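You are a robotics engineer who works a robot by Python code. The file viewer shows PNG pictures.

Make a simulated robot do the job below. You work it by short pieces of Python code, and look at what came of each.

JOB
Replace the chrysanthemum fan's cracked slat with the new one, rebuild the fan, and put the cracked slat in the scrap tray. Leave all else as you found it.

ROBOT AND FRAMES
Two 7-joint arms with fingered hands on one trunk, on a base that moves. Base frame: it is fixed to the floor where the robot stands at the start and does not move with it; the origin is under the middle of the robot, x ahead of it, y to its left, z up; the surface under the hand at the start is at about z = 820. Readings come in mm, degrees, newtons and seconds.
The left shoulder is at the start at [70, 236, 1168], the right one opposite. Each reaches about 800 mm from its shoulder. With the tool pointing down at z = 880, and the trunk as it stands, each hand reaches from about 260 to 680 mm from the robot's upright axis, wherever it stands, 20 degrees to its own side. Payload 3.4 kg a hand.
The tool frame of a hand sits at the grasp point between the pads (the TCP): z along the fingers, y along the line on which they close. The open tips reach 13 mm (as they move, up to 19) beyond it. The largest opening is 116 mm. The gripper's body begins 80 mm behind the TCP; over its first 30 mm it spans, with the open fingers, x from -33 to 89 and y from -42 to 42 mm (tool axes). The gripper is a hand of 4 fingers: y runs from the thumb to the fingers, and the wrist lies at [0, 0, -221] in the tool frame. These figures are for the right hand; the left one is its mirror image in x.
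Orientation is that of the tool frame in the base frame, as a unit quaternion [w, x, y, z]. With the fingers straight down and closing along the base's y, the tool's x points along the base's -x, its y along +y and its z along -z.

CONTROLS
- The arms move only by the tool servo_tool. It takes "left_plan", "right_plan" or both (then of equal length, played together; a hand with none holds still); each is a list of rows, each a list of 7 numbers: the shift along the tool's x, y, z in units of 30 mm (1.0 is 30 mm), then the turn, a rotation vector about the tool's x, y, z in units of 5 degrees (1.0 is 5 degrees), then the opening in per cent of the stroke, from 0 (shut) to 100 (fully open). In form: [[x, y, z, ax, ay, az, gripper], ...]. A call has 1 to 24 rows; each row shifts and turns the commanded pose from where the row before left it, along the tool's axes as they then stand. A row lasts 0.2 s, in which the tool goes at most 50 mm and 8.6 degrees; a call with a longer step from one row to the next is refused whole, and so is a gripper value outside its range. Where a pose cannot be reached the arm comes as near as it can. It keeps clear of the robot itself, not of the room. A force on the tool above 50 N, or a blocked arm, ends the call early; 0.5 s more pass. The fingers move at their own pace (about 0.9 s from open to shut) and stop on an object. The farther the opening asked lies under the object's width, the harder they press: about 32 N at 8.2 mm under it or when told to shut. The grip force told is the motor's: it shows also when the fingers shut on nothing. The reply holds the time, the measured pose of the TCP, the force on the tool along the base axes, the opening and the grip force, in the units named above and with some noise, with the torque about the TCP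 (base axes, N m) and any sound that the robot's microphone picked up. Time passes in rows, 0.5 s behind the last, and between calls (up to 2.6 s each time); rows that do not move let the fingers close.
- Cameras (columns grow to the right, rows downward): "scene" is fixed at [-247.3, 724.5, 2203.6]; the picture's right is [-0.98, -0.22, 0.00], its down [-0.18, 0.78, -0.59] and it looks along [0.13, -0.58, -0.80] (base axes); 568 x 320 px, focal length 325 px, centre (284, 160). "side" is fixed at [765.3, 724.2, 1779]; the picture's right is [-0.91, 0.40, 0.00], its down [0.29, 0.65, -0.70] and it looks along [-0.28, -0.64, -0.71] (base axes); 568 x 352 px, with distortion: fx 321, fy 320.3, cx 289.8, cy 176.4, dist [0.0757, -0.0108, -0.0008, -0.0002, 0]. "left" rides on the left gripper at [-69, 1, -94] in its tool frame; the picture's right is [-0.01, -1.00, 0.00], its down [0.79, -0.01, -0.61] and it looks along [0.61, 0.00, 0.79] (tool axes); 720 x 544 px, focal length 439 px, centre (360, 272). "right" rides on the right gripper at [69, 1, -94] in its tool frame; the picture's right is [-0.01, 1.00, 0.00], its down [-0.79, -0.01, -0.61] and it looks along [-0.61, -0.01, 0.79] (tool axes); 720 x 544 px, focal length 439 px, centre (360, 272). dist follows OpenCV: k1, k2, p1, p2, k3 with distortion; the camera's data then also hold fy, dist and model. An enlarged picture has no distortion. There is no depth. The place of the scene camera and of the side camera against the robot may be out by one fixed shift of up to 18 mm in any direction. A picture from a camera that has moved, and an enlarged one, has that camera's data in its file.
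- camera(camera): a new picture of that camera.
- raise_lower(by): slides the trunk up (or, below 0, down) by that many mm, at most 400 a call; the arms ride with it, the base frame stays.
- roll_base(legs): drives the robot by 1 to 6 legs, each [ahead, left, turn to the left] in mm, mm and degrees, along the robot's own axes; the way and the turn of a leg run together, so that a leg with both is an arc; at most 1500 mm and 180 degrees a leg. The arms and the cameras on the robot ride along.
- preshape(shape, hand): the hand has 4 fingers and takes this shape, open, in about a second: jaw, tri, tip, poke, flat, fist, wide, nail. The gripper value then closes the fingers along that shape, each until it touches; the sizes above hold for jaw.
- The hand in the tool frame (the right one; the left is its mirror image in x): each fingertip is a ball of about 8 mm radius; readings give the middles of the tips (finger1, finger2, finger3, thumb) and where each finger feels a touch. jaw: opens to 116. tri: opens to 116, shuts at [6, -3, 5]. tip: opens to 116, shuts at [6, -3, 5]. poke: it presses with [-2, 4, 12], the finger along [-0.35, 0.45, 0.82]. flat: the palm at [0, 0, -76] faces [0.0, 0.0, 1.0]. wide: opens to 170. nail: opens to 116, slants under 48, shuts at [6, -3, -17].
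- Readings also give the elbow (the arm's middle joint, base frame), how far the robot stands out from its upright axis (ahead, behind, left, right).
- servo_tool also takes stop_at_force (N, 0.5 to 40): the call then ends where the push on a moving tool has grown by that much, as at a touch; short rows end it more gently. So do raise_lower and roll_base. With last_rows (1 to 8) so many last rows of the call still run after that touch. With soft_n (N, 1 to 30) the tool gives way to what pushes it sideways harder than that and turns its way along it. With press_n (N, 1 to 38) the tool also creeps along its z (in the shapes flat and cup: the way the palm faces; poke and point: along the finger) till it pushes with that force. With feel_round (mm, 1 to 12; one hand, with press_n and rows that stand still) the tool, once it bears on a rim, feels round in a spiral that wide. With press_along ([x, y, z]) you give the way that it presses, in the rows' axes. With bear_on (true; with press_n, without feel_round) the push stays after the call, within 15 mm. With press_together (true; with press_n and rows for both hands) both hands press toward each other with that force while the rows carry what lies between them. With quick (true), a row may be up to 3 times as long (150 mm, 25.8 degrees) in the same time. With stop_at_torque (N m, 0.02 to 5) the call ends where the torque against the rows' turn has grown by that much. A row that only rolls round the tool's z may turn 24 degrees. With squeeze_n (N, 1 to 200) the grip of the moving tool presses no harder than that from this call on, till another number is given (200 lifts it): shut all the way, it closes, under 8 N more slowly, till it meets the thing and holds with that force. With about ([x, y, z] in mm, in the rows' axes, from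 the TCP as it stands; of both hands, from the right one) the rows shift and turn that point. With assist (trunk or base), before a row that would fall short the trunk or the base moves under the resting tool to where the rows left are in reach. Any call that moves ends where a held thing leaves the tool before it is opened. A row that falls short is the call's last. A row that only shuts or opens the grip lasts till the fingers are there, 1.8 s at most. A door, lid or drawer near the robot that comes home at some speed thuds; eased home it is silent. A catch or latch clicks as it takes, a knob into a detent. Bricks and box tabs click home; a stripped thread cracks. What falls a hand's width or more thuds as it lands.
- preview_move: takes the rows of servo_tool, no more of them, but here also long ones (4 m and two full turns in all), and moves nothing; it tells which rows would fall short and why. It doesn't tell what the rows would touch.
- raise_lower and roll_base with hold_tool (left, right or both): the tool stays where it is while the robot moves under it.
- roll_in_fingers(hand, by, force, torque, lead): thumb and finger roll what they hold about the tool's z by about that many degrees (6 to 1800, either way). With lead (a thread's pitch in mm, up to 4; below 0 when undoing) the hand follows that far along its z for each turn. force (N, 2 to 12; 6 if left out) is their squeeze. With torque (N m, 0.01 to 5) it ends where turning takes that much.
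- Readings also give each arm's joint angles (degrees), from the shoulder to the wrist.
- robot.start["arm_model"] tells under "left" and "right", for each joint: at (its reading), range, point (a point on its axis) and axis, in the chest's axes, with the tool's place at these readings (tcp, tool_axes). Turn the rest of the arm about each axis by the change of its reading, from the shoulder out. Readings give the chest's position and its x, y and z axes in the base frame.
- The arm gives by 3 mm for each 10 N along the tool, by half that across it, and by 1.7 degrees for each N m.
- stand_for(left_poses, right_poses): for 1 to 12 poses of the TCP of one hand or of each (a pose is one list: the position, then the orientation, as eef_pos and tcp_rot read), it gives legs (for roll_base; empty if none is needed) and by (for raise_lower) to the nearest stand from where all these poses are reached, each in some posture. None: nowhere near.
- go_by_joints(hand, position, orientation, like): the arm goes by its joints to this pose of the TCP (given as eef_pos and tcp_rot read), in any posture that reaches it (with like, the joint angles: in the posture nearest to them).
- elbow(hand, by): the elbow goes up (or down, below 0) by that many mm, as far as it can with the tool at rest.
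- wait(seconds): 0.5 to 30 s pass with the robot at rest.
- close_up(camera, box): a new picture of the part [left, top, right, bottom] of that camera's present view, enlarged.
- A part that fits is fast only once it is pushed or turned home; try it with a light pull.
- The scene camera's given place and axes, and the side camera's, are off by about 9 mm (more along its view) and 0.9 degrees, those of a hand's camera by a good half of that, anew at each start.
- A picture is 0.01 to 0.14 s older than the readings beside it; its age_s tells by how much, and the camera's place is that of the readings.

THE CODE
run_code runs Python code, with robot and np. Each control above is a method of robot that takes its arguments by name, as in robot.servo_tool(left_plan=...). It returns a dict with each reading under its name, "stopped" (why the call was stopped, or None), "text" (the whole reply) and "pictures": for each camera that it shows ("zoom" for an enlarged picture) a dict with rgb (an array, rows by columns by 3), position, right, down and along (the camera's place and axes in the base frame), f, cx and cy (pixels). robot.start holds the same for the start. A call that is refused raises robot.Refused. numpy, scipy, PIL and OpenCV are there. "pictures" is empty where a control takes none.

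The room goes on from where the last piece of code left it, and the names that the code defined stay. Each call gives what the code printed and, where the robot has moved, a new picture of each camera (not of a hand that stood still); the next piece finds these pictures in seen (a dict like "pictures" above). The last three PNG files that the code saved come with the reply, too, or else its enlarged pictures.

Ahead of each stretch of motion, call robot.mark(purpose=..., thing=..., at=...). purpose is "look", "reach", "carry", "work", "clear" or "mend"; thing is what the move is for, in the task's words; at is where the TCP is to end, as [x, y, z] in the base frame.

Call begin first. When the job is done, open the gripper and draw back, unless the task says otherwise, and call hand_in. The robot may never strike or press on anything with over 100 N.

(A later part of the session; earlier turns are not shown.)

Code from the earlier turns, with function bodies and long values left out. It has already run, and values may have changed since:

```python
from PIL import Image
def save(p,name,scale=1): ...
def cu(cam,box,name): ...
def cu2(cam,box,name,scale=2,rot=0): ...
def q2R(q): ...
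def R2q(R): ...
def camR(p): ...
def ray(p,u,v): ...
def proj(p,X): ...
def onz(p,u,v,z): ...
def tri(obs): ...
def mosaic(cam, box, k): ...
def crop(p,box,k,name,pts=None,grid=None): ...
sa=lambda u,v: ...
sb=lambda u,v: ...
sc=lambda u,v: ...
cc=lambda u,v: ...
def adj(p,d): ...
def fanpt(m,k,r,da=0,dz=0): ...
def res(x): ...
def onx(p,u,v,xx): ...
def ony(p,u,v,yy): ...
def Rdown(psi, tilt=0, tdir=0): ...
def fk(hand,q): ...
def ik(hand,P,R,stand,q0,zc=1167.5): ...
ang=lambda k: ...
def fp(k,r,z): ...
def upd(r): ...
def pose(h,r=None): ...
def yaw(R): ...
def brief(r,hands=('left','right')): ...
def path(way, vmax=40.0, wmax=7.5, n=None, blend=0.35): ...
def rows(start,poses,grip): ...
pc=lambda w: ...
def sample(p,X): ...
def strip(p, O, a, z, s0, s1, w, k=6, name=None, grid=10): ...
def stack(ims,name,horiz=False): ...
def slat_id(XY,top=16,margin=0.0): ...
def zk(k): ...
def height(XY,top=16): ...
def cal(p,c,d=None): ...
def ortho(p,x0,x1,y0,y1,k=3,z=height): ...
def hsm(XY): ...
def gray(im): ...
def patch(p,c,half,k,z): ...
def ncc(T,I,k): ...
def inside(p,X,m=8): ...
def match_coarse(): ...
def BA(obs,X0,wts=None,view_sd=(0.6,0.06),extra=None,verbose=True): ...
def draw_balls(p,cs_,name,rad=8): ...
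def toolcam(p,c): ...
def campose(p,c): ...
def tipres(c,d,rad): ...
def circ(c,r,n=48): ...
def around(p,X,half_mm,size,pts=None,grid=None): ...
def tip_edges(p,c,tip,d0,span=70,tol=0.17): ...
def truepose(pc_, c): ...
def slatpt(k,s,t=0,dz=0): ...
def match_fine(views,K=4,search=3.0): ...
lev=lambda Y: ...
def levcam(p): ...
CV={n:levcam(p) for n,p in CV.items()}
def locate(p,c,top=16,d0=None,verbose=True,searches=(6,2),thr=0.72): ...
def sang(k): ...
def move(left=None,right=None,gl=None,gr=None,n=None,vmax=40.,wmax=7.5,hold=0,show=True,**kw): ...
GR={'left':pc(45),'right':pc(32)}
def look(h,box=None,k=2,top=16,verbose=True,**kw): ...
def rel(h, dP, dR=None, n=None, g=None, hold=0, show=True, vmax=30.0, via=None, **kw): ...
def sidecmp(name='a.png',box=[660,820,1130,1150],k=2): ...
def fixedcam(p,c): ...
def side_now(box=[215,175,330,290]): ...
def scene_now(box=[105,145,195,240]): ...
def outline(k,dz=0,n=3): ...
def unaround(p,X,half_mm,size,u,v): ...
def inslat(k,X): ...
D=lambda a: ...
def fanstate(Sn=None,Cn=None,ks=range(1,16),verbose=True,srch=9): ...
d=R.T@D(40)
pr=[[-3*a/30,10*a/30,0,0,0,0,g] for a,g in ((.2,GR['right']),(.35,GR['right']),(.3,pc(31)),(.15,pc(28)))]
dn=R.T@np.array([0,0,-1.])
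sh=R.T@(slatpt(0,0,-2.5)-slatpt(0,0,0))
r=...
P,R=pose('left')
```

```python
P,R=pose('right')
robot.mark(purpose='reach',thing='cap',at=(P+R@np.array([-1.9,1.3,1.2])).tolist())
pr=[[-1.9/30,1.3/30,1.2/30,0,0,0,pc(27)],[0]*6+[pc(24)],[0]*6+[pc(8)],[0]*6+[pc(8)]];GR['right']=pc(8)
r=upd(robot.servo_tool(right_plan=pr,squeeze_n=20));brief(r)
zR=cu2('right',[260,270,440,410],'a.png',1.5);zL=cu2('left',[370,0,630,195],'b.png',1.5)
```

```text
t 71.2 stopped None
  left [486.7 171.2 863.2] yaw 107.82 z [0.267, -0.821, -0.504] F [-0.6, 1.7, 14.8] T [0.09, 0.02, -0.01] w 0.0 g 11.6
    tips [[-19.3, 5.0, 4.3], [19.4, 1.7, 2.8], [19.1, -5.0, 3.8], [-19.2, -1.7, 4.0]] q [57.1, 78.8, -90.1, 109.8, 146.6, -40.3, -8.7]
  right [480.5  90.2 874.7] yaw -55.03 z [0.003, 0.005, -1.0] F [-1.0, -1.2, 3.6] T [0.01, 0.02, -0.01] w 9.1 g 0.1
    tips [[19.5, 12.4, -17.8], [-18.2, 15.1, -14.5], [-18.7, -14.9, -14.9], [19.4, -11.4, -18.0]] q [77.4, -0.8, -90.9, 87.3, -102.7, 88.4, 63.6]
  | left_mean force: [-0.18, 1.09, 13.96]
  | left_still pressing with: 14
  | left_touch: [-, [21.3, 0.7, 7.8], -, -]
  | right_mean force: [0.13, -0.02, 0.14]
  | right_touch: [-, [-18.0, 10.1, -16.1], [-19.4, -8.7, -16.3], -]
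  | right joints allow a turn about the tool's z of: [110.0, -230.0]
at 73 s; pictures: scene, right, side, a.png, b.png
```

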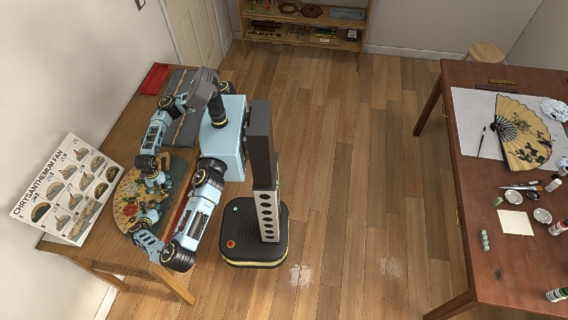

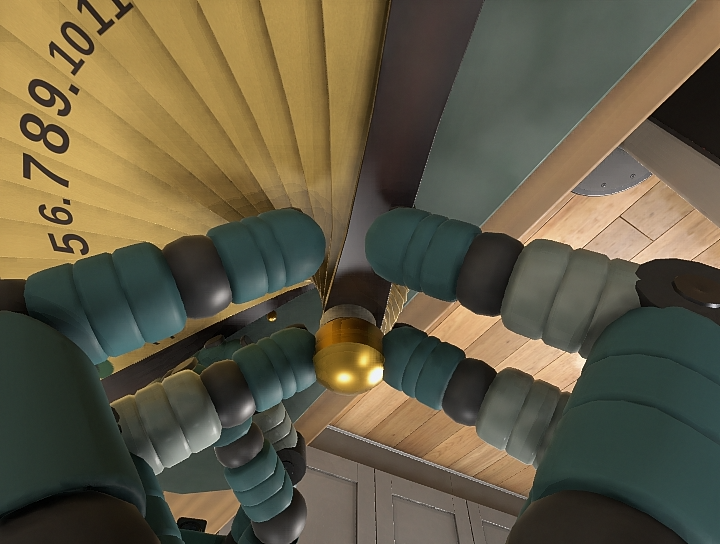

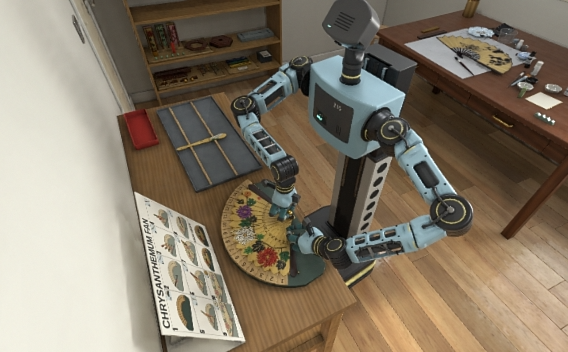

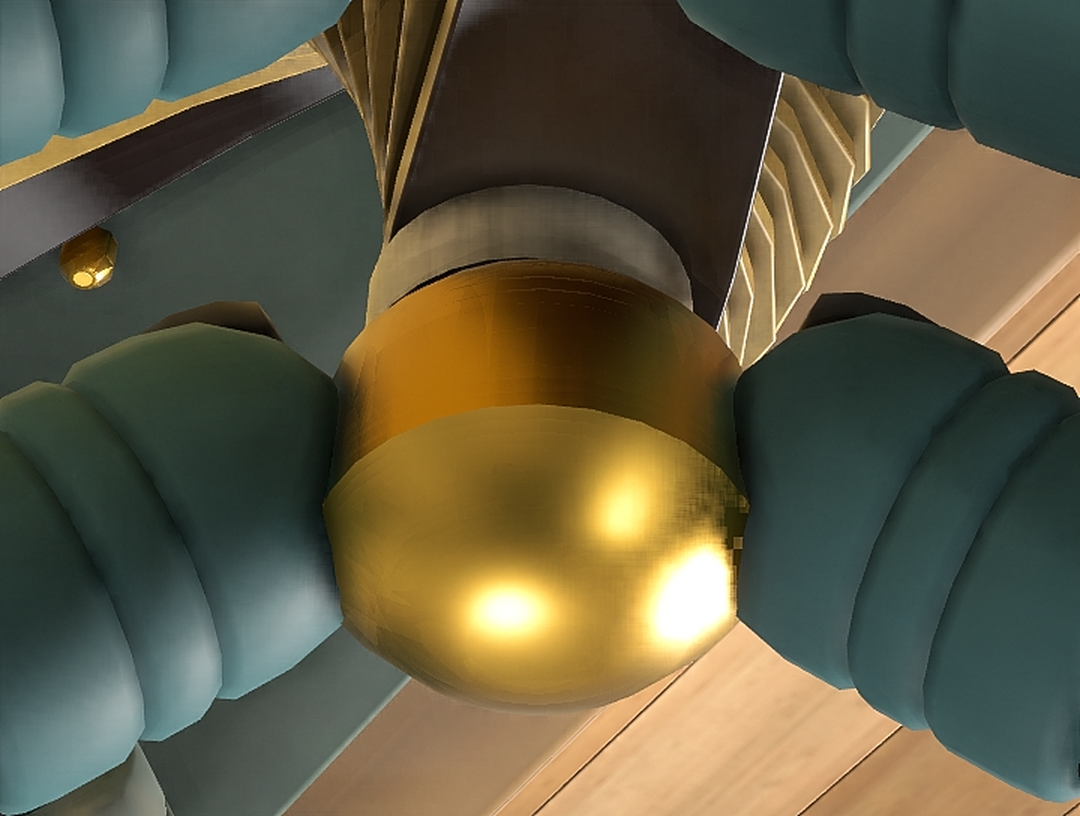

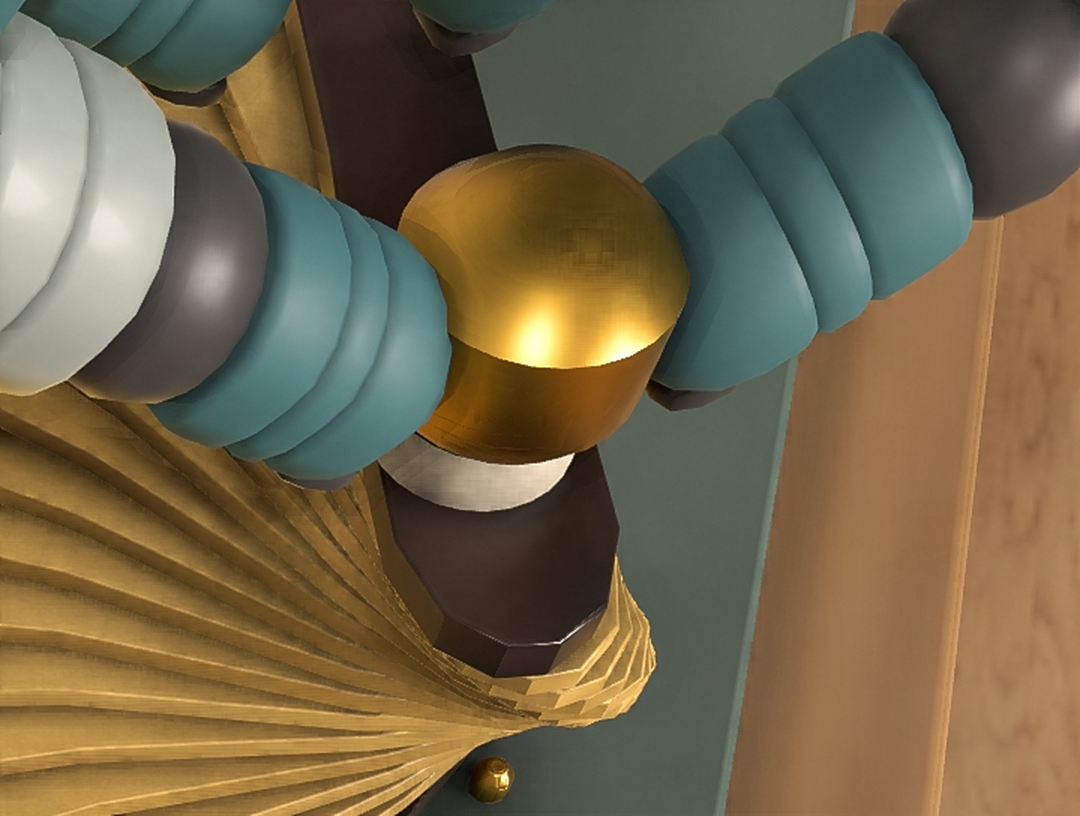

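```python
P,R=pose('right');up=R.T@np.array([0,0,1.])
robot.mark(purpose='work',thing='cap: pull it off the post',at=(P+[0,0,16]).tolist())
pr=[[float(v) for v in np.r_[up*a/30,0,0,0,GR['right']]] for a in (1.5,1.5,1.5,1.5,2,2,2,2,2)]
r=upd(robot.servo_tool(right_plan=pr,stop_at_force=12));brief(r)
zR=cu2('right',[260,240,440,410],'a.png',1.5);zL=cu2('left',[370,0,630,195],'b.png',1.5)
```

```text
t 75.5 stopped stopped in row 6 (right hand): the force on the tool changed by as much as was asked; the commanded pose now lies on the row's line, as far along as the tool got
  left [486.9 171.3 863.3] yaw 108.02 z [0.267, -0.821, -0.504] F [-1.7, -0.2, 12.7] T [0.0, -0.02, -0.04] w 0.0 g 12.2
    tips [[-19.3, 5.0, 4.3], [19.4, 1.7, 2.8], [19.1, -5.0, 3.8], [-19.2, -1.7, 4.0]] q [57.1, 79.0, -90.0, 110.0, 146.5, -40.3, -8.6]
  right [480.6  89.9 874.7] yaw -55.18 z [0.005, -0.003, -1.0] F [-0.3, 1.1, -7.2] T [-0.11, -0.1, -0.04] w 8.8 g 0.1
    tips [[19.5, 12.4, -17.8], [-18.4, 14.0, -16.2], [-19.4, -14.1, -15.9], [19.4, -11.4, -18.0]] q [77.6, -1.0, -91.1, 87.4, -102.8, 88.7, 63.9]
  | left_still pressing with: 14
  | left_touch: [-, [21.3, 0.2, 8.2], -, -]
  | right_touch: [-, [-18.7, 9.3, -17.0], [-18.5, -9.9, -15.7], -]
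  | right joints allow a turn about the tool's z of: [110.0, -230.0]
  | stopped in row 6 (right hand): the force on the tool changed by as much as was asked; the commanded pose now lies on the row's line, as far along as the tool got
at 77 s; pictures: scene, side, a.png, b.png
```

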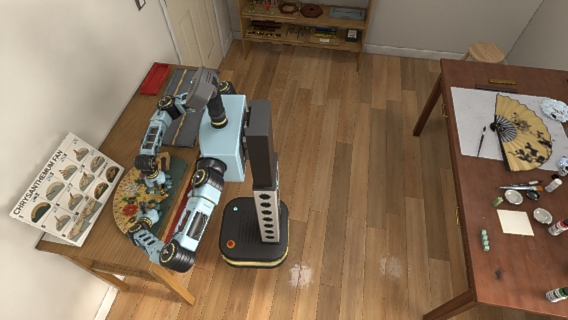

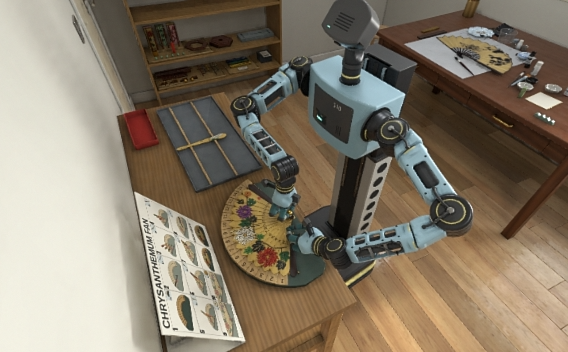

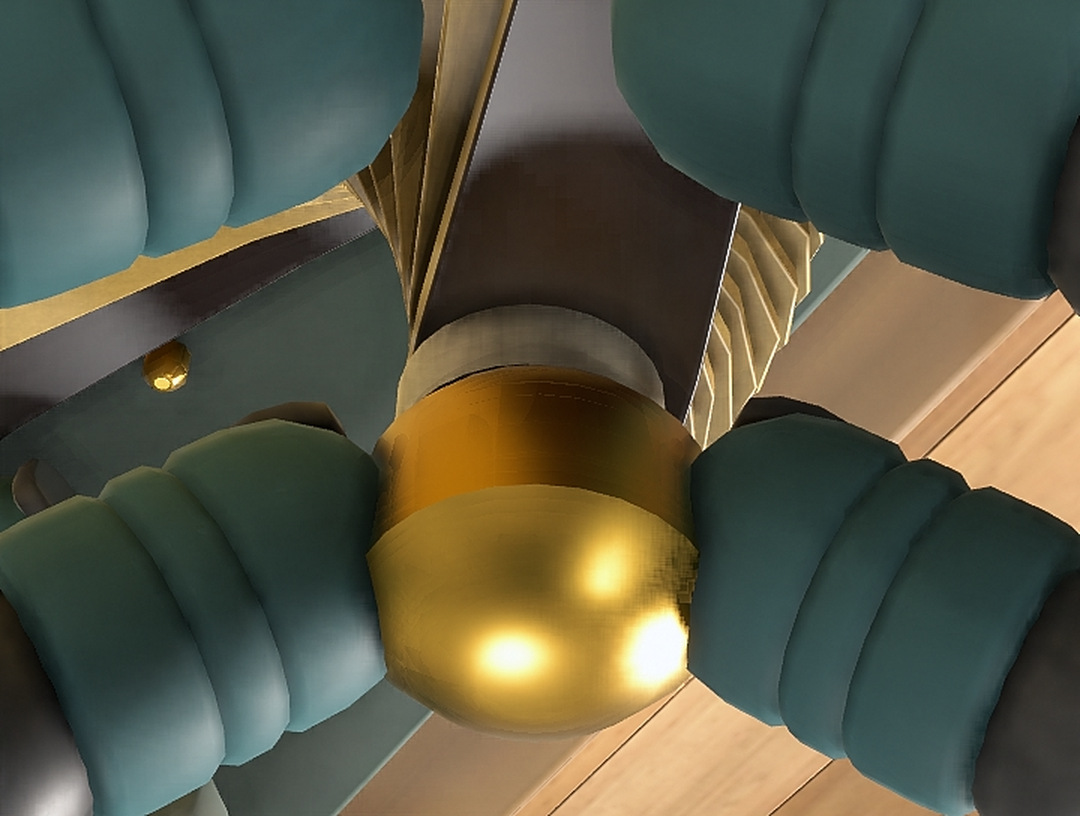

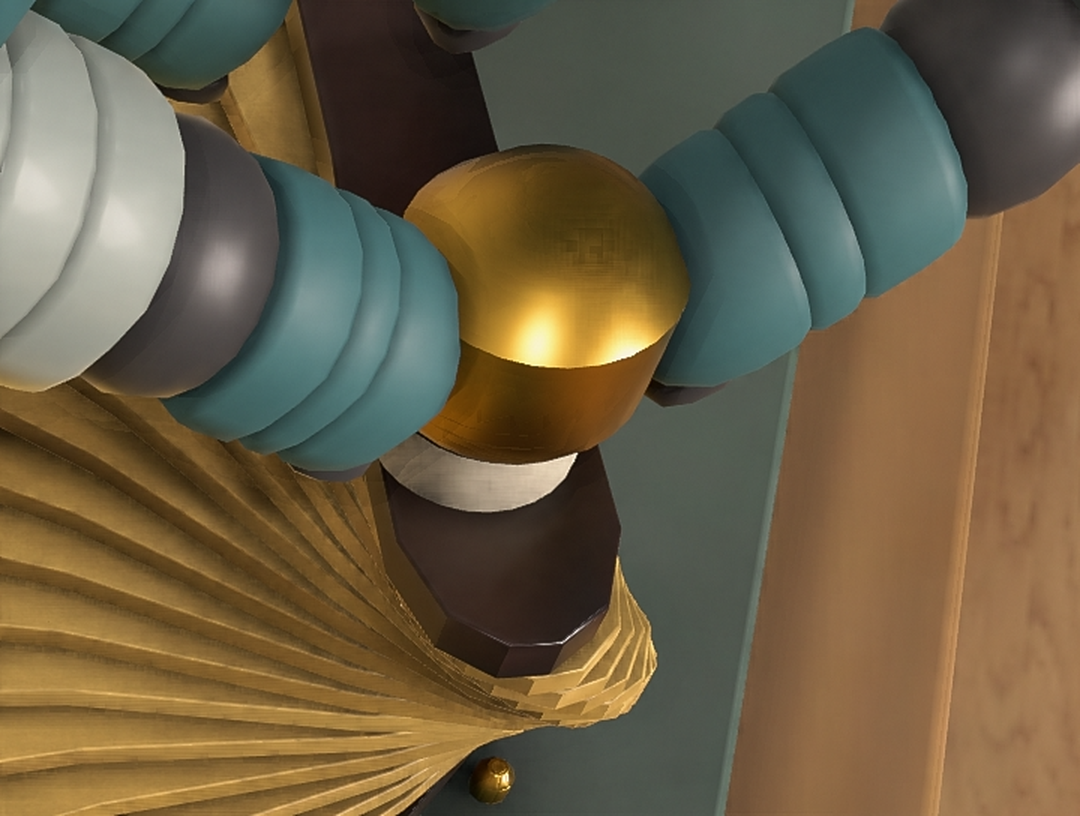

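```python
P,R=pose('left');dn=R.T@np.array([0,0,-1.]);sh=R.T@(slatpt(0,0,-2.0)-slatpt(0,0,0))
robot.mark(purpose='work',thing='lower guard: hold the fan down',at=P.tolist())
r=upd(robot.servo_tool(left_plan=[[float(v) for v in np.r_[sh/30,0,0,0,0]]]+[[0]*7]*3,press_n=26,press_along=[float(v) for v in dn],bear_on=True));brief(r)
P,R=pose('left');print([inslat(0,P+R@np.array(t)) for t in r['left_fingertips']][1:3])
if r['left_wrist_force'][2]>20 and r['stopped'] is None:
    P,R=pose('right');up=R.T@np.array([0,0,1.])
    robot.mark(purpose='work',thing='cap: pull it off the post',at=(P+[0,0,16]).tolist())
    pr=[[float(v) for v in np.r_[up*a/30,0,0,0,GR['right']]] for a in (1,1,1,1,1,1,1.5,2,2,2,2)]
    r=upd(robot.servo_tool(right_plan=pr,stop_at_force=9));brief(r)
zR=cu2('right',[260,240,440,410],'a.png',1.5);zL=cu2('left',[370,0,630,195],'b.png',1.5)
```

```text
t 79.3 stopped None
  left [490.2 171.4 862. ] yaw 107.56 z [0.269, -0.822, -0.501] F [0.9, 1.1, 24.7] T [0.1, 0.02, 0.0] w 0.0 g 11.8
    tips [[-19.3, 5.0, 4.3], [18.9, -0.4, 0.5], [18.8, -5.9, 5.1], [-19.2, -1.7, 4.0]] q [57.0, 78.2, -89.9, 109.3, 146.6, -40.3, -8.8]
  right [479.5  91.1 873.4] yaw -55.18 z [0.005, -0.003, -1.0] F [-2.0, -0.2, -6.3] T [-0.09, -0.07, -0.01] w 8.9 g 0.0
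    tips [[19.5, 12.4, -17.8], [-18.4, 14.0, -16.2], [-19.4, -14.1, -15.9], [19.4, -11.4, -18.0]] q [77.5, -1.0, -91.1, 87.1, -102.8, 88.6, 63.6]
  | left_mean force: [0.97, 1.79, 22.24]
  | left_still pressing with: 26
  | left_touch: [-, [22.0, -0.9, 8.7], -, -]
  | right_mean force: [-0.92, 1.04, -6.33]
  | right_touch: [-, [-18.0, 8.3, -17.3], [-19.6, -9.7, -17.6], -]
  | left joints allow a turn about the tool's z of: [170.0, -190.0]
[array([78.18,  8.83,  6.4 ]), array([71.61, 10.63,  4.16])]
t 80.9 stopped stopped in row 6 (right hand): the force on the tool changed by as much as was asked; the commanded pose now lies on the row's line, as far along as the tool got
  left [490.3 171.4 862. ] yaw 107.56 z [0.269, -0.822, -0.501] F [3.8, 1.2, 25.0] T [0.06, -0.01, 0.0] w 0.0 g 11.1
    tips [[-19.3, 5.0, 4.3], [18.9, -0.4, 0.5], [18.9, -7.6, 5.7], [-18.8, -3.3, 4.5]] q [56.9, 78.3, -89.8, 109.2, 146.7, -40.3, -9.0]
  right [479.4  90.9 873.3] yaw -55.18 z [0.006, -0.01, -1.0] F [-0.9, 0.9, -3.4] T [-0.09, -0.08, -0.05] w 9.1 g 0.0
    tips [[19.5, 12.4, -17.8], [-18.4, 14.0, -16.2], [-18.1, -13.5, -16.9], [19.4, -11.4, -18.0]] q [77.6, -1.4, -91.3, 86.8, -102.7, 88.9, 63.7]
  | left_still pressing with: 26
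  | left_touch: [-, [22.2, -0.9, 7.6], -, -]
  | right_touch: [-, [-17.8, 9.0, -16.4], [-18.2, -9.1, -16.6], -]
  | right joints allow a turn about the tool's z of: [110.0, -230.0]
  | stopped in row 6 (right hand): the force on the tool changed by as much as was asked; the commanded pose now lies on the row's line, as far along as the tool got
at 81 s; pictures: scene, side, a.png, b.png
```

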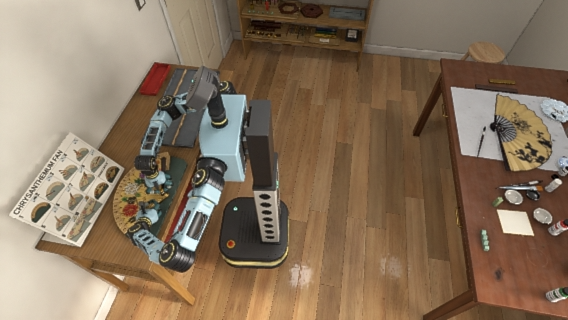

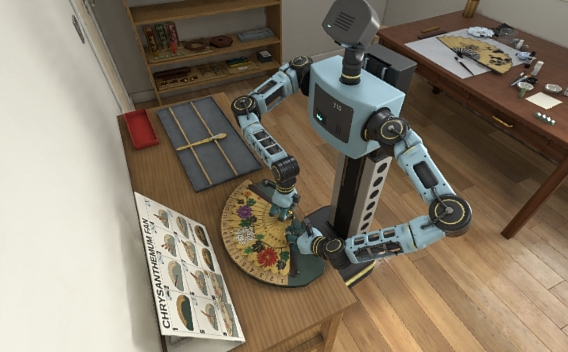

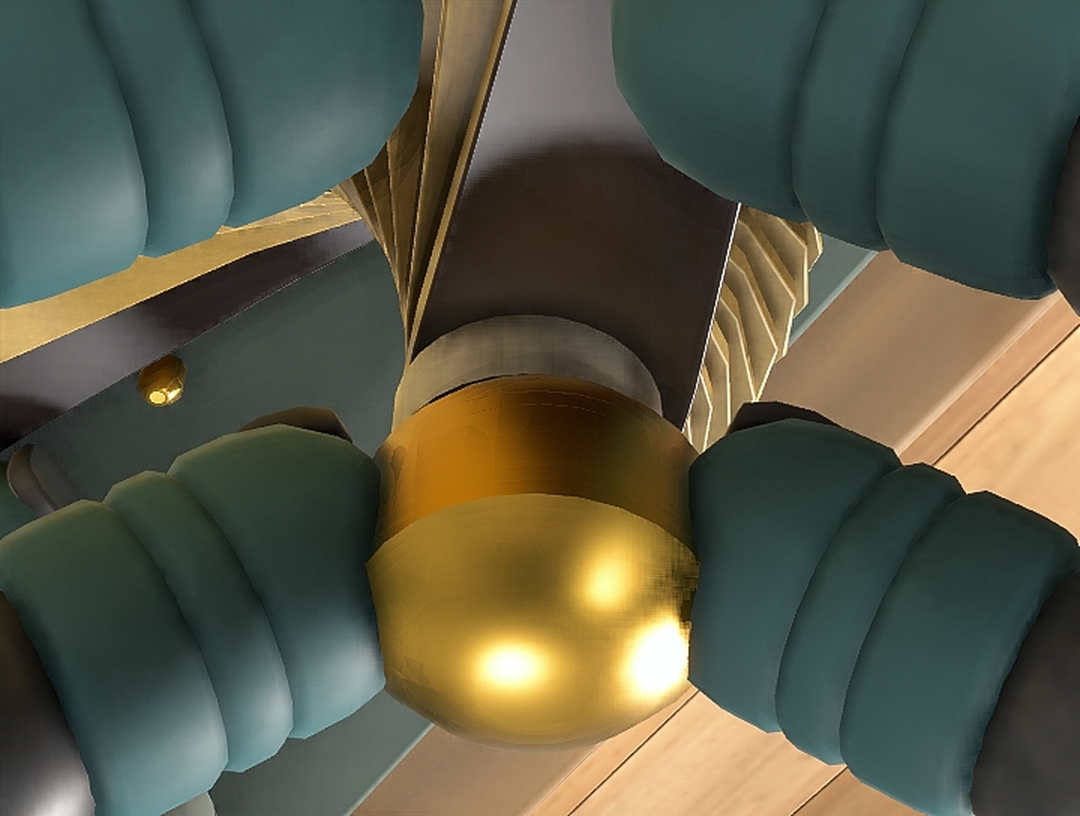

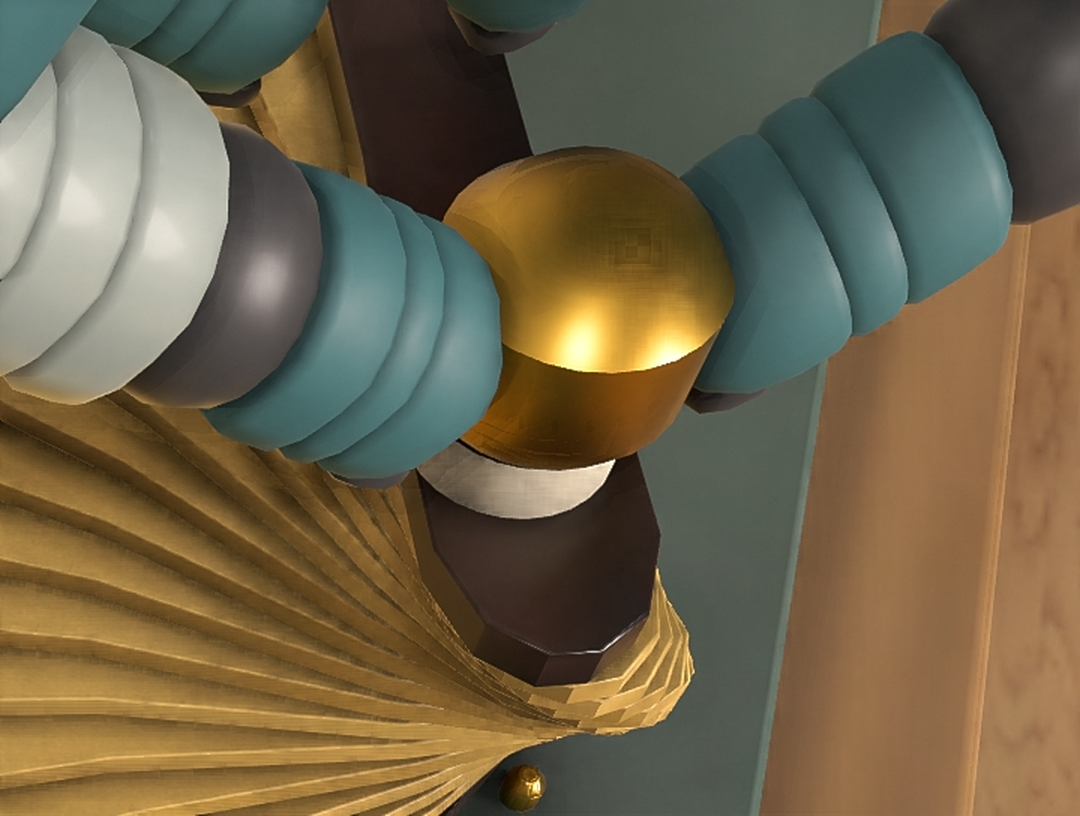

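```python
Sc=mosaic('side',[130,190,250,350],6);Cc=mosaic('scene',[5,128,110,250],6)
# card plane from its corners
A0=np.array([745.,-8,829]);B0=np.array([737.,408,822]);T0=np.array([899.,-5,1082])
A0=tri([(CV['S0'],524,809),(CV['R0'],938,551)])[0];print(A0)
ex=(A0-B0)/np.linalg.norm(A0-B0);ey=T0-A0;ey-=ex*(ey@ex);ey/=np.linalg.norm(ey)
def cardview(p,u0,u1,v0,v1,k):
    u=u0+np.arange(int((u1-u0)*k))/k;v=v1-np.arange(int((v1-v0)*k))/k
    return Image.fromarray(sample(p,B0+u[None,:,None]*ex+v[:,None,None]*ey))
stack([cardview(fixedcam(Sc,'S'),0,220,0,100,6.5),cardview(fixedcam(Cc,'C'),0,220,0,100,6.5)],'a.png')
cardview(fixedcam(Sc,'S'),-10,430,-10,310,3.3).save('b.png')
```

```text
[746.29  -9.54 827.36]
at 81 s; pictures: a.png, b.png
```

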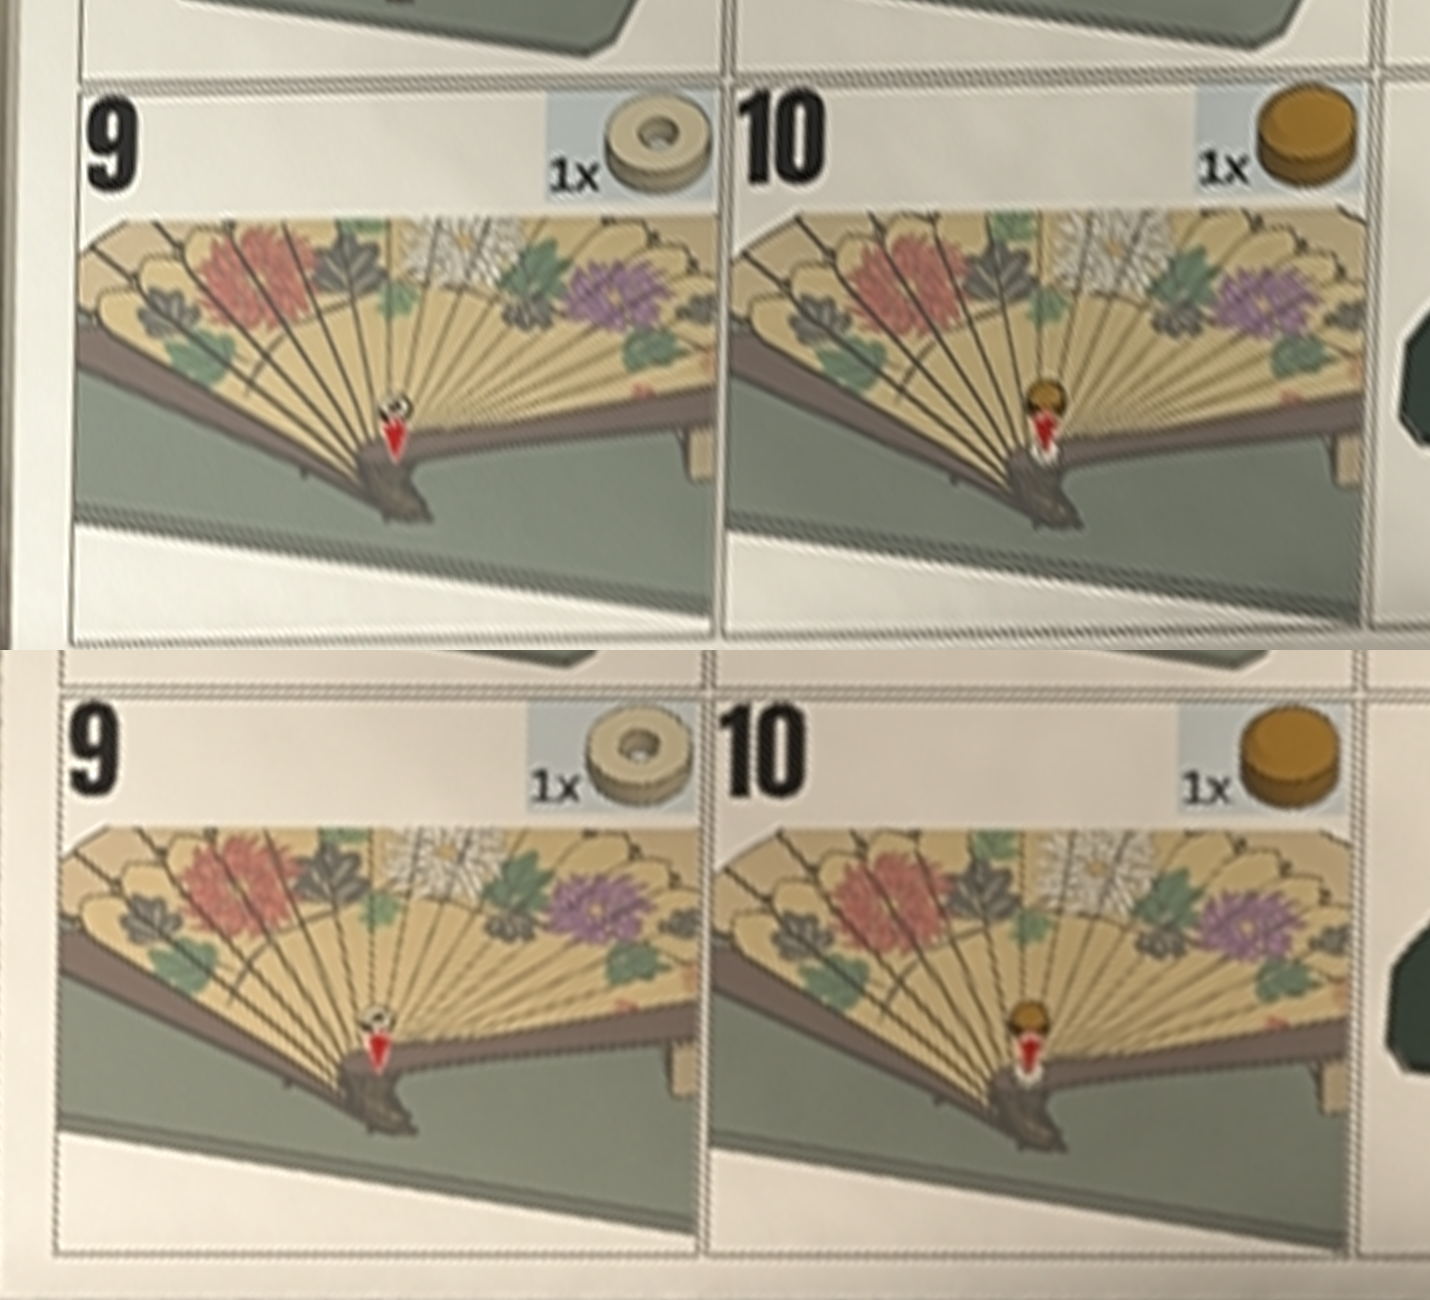

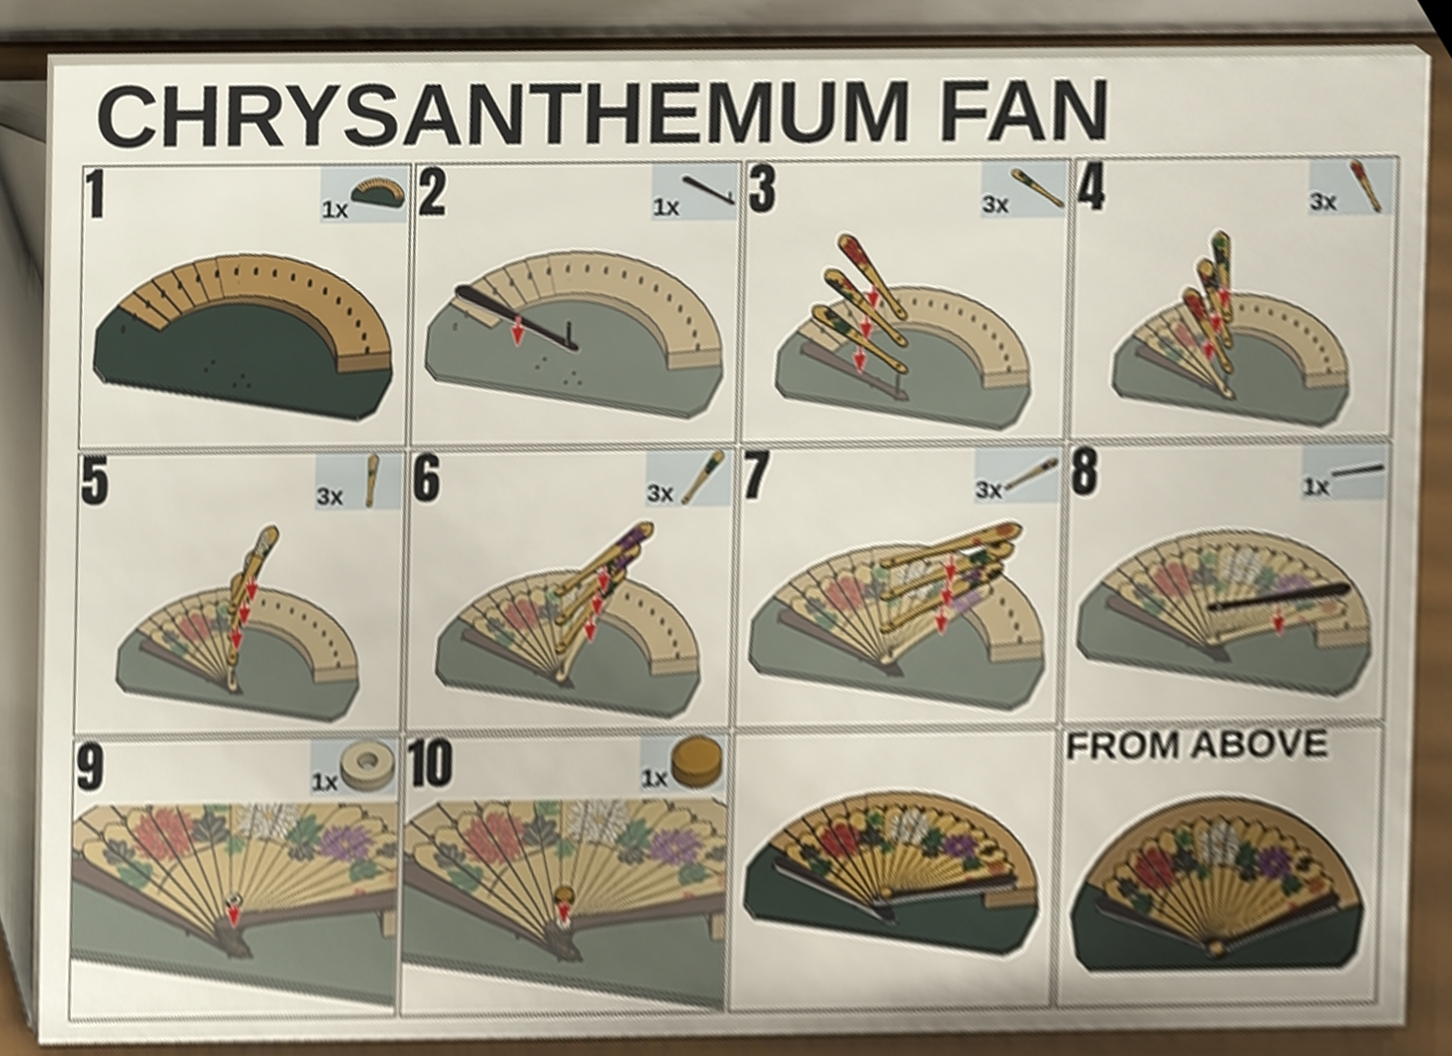

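```python
P,R=pose('left');dn=R.T@np.array([0,0,-1.])
robot.mark(purpose='work',thing='lower guard: hold the fan down',at=P.tolist())
r=upd(robot.servo_tool(left_plan=[[0]*7]*3,press_n=35,press_along=[float(v) for v in dn],bear_on=True));brief(r,('left',))
P,R=pose('left');print([inslat(0,P+R@np.array(t)) for t in r['left_fingertips']][1:3])
if r['left_wrist_force'][2]>28 and r['stopped'] is None:
    P,R=pose('right');up=R.T@np.array([0,0,1.])
    robot.mark(purpose='work',thing='cap: pull it off the post',at=(P+[0,0,16]).tolist())
    r=upd(robot.servo_tool(right_plan=[[0]*6+[GR['right']]]*5,press_n=20,press_along=[float(v) for v in up]));brief(r)
zR=cu2('right',[260,240,440,410],'a.png',1.5);zL=cu2('left',[370,0,630,195],'b.png',1.5)
```

```text
t 82.2 stopped None
  left [490.7 171.3 861.8] yaw 107.29 z [0.268, -0.823, -0.501] F [1.9, -1.2, 35.5] T [0.04, 0.0, 0.01] w 0.0 g 4.6
    tips [[-19.3, 5.0, 4.3], [19.5, -1.3, 1.3], [19.3, -7.0, 6.0], [-18.8, -3.3, 4.5]] q [56.7, 78.0, -89.7, 108.8, 147.0, -40.5, -9.2]
  | left_mean force: [2.7, -0.2, 32.42]
  | left_still pressing with: 35
  | left_touch: [-, [22.1, -1.2, 8.2], -, -]
  | right_mean force: [-0.77, 2.19, -4.11]
  | right_touch: [-, [-17.7, 9.4, -17.3], [-19.6, -8.7, -16.5], -]
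  | left joints allow a turn about the tool's z of: [170.0, -190.0]
[array([77.43,  8.75,  5.28]), array([70.63, 10.63,  3.06])]
t 83.7 stopped None
  left [490.2 169.7 861.4] yaw 107.56 z [0.269, -0.822, -0.501] F [1.8, -0.8, 34.5] T [0.08, 0.05, -0.01] w 0.0 g 4.7
    tips [[-19.3, 5.0, 4.3], [19.2, -1.0, -0.2], [19.3, -8.4, 3.8], [-18.8, -3.3, 4.5]] q [56.8, 78.1, -89.7, 109.1, 146.9, -40.4, -9.1]
  right [478.7  89.8 875.2] yaw -54.87 z [0.006, -0.014, -1.0] F [0.6, 1.5, -21.1] T [-0.33, -0.22, 0.04] w 8.9 g 0.0
    tips [[19.5, 12.4, -17.8], [-18.4, 14.0, -16.2], [-19.3, -13.9, -16.4], [19.4, -11.4, -18.0]] q [77.9, -1.6, -91.2, 86.7, -102.5, 89.3, 63.7]
  | left_mean force: [2.24, -0.67, 34.49]
  | left_still pressing with: 35
  | left_touch: [-, [22.1, -2.1, 9.4], -, -]
  | right_mean force: [-0.67, 0.89, -15.21]
  | right_touch: [-, [-18.7, 10.6, -17.2], [-17.9, -10.1, -17.4], -]
  | right joints allow a turn about the tool's z of: [110.0, -230.0]
at 85 s; pictures: scene, side, a.png, b.png
```

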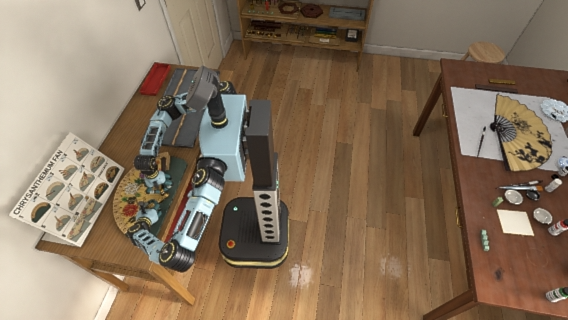

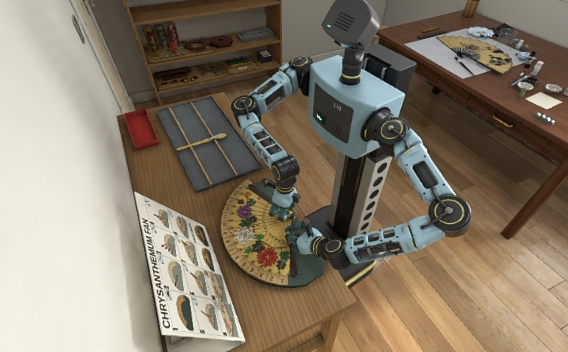

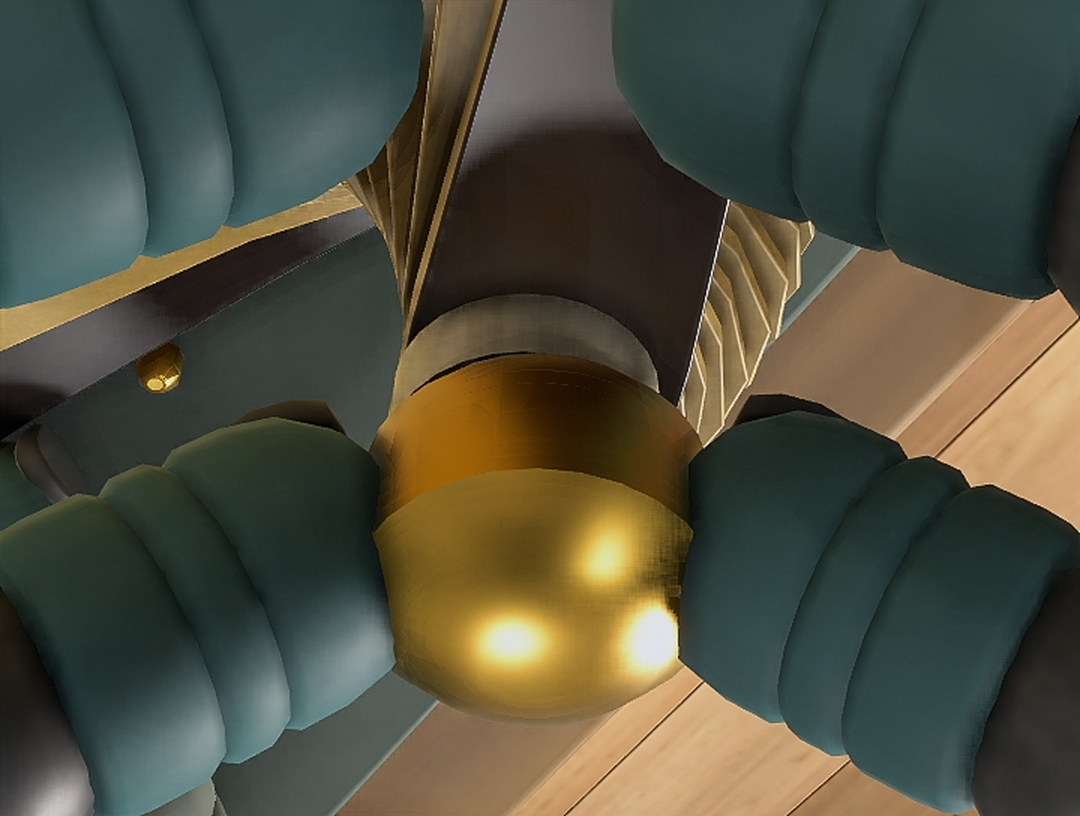

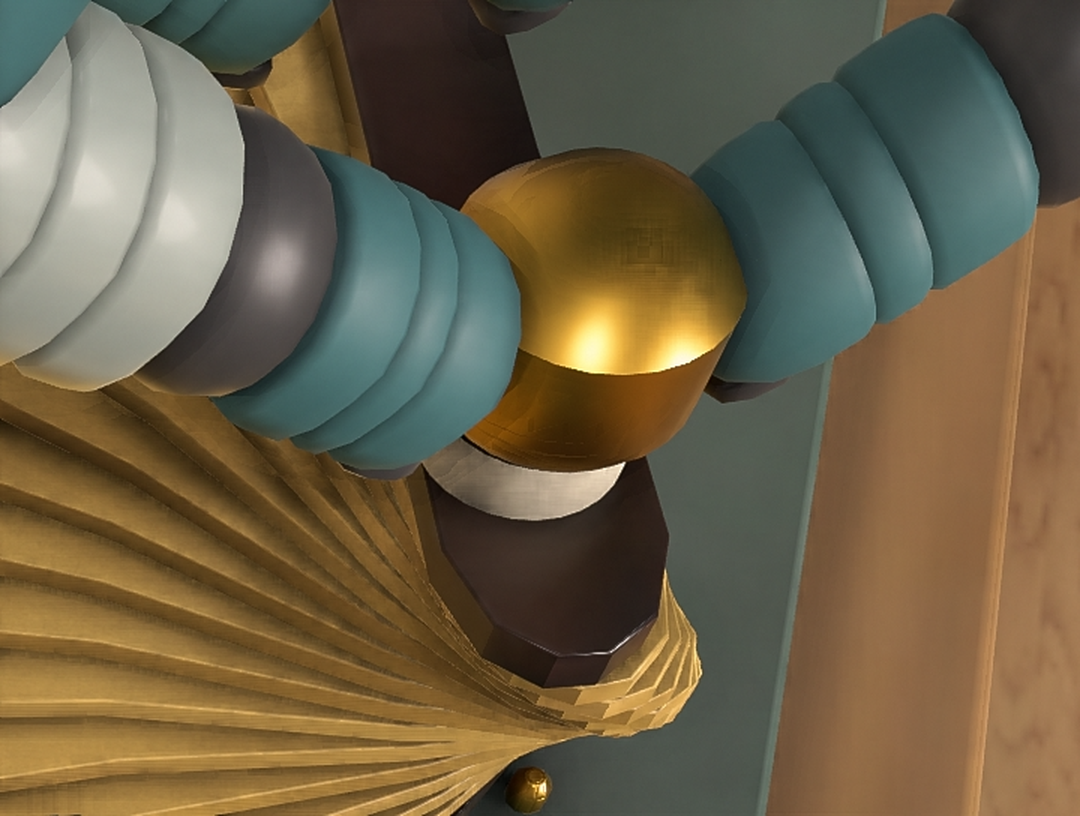

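```python
def zoom(cam,cu_,cv_,k=6):
    w,h=(720/k,544/k) if cam in('left','right') else (568/k,(352 if cam=='side' else 320)/k)
    W,H=w*k,h*k
    l=float(np.clip(cu_-w/2,0,W-w));t=float(np.clip(cv_-h/2,0,H-h))
    return robot.close_up(camera=cam,box=[l,t,l+w,t+h])['pictures']['zoom']
zb=zoom('left',515,72);zbr=zoom('right',348,358)
P,R=pose('right');up=R.T@np.array([0,0,1.])
robot.mark(purpose='work',thing='cap: try a turn',at=P.tolist())
g=GR['right']
r=upd(robot.servo_tool(right_plan=[[0]*6+[g]]*3+[[0,0,0,0,0,-0.8,g]]*5+[[0]*6+[g]]*2,press_n=4,press_along=[float(v) for v in up],about=[-19,0,-16]));brief(r)
za=zoom('left',515,72);zar=zoom('right',348,358)
I=lambda p:Image.fromarray(np.asarray(p['rgb']).astype(np.uint8))
o=Image.new('RGB',(1440,1088))
for i,p in enumerate([zb,za,zbr,zar]): o.paste(I(p),((i%2)*720,(i//2)*544))
o.save('a.png')
```

```text
t 90.6 stopped None
  left [490.  169.6 861.4] yaw 107.50 z [0.271, -0.823, -0.5] F [2.1, 0.0, 33.9] T [0.07, -0.03, 0.02] w 0.0 g 5.4
    tips [[-19.3, 5.0, 4.3], [19.2, -1.0, -0.2], [19.3, -8.4, 3.8], [-18.8, -3.3, 4.5]] q [56.8, 78.0, -89.7, 108.8, 146.9, -40.5, -9.2]
  right [484.2  96.1 873.2] yaw -35.17 z [0.003, 0.001, -1.0] F [-0.2, 1.1, -5.2] T [-0.08, -0.06, -0.02] w 9.1 g 0.1
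    tips [[19.5, 12.4, -17.8], [-18.4, 14.0, -16.2], [-18.9, -13.2, -16.9], [19.4, -11.4, -18.0]] q [78.5, -2.1, -92.0, 84.8, -101.5, 87.3, 42.6]
  | left_mean force: [2.09, -0.26, 34.1]
  | left_still pressing with: 35
  | left_touch: [-, [21.8, -2.2, 9.5], -, -]
  | right_mean force: [0.35, 0.4, -3.29]
  | right_touch: [-, [-17.9, 9.1, -17.6], [-19.0, -8.9, -17.1], -]
  | right joints allow a turn about the tool's z of: [130.0, -210.0]
at 92 s; pictures: scene, right, side, a.png
```

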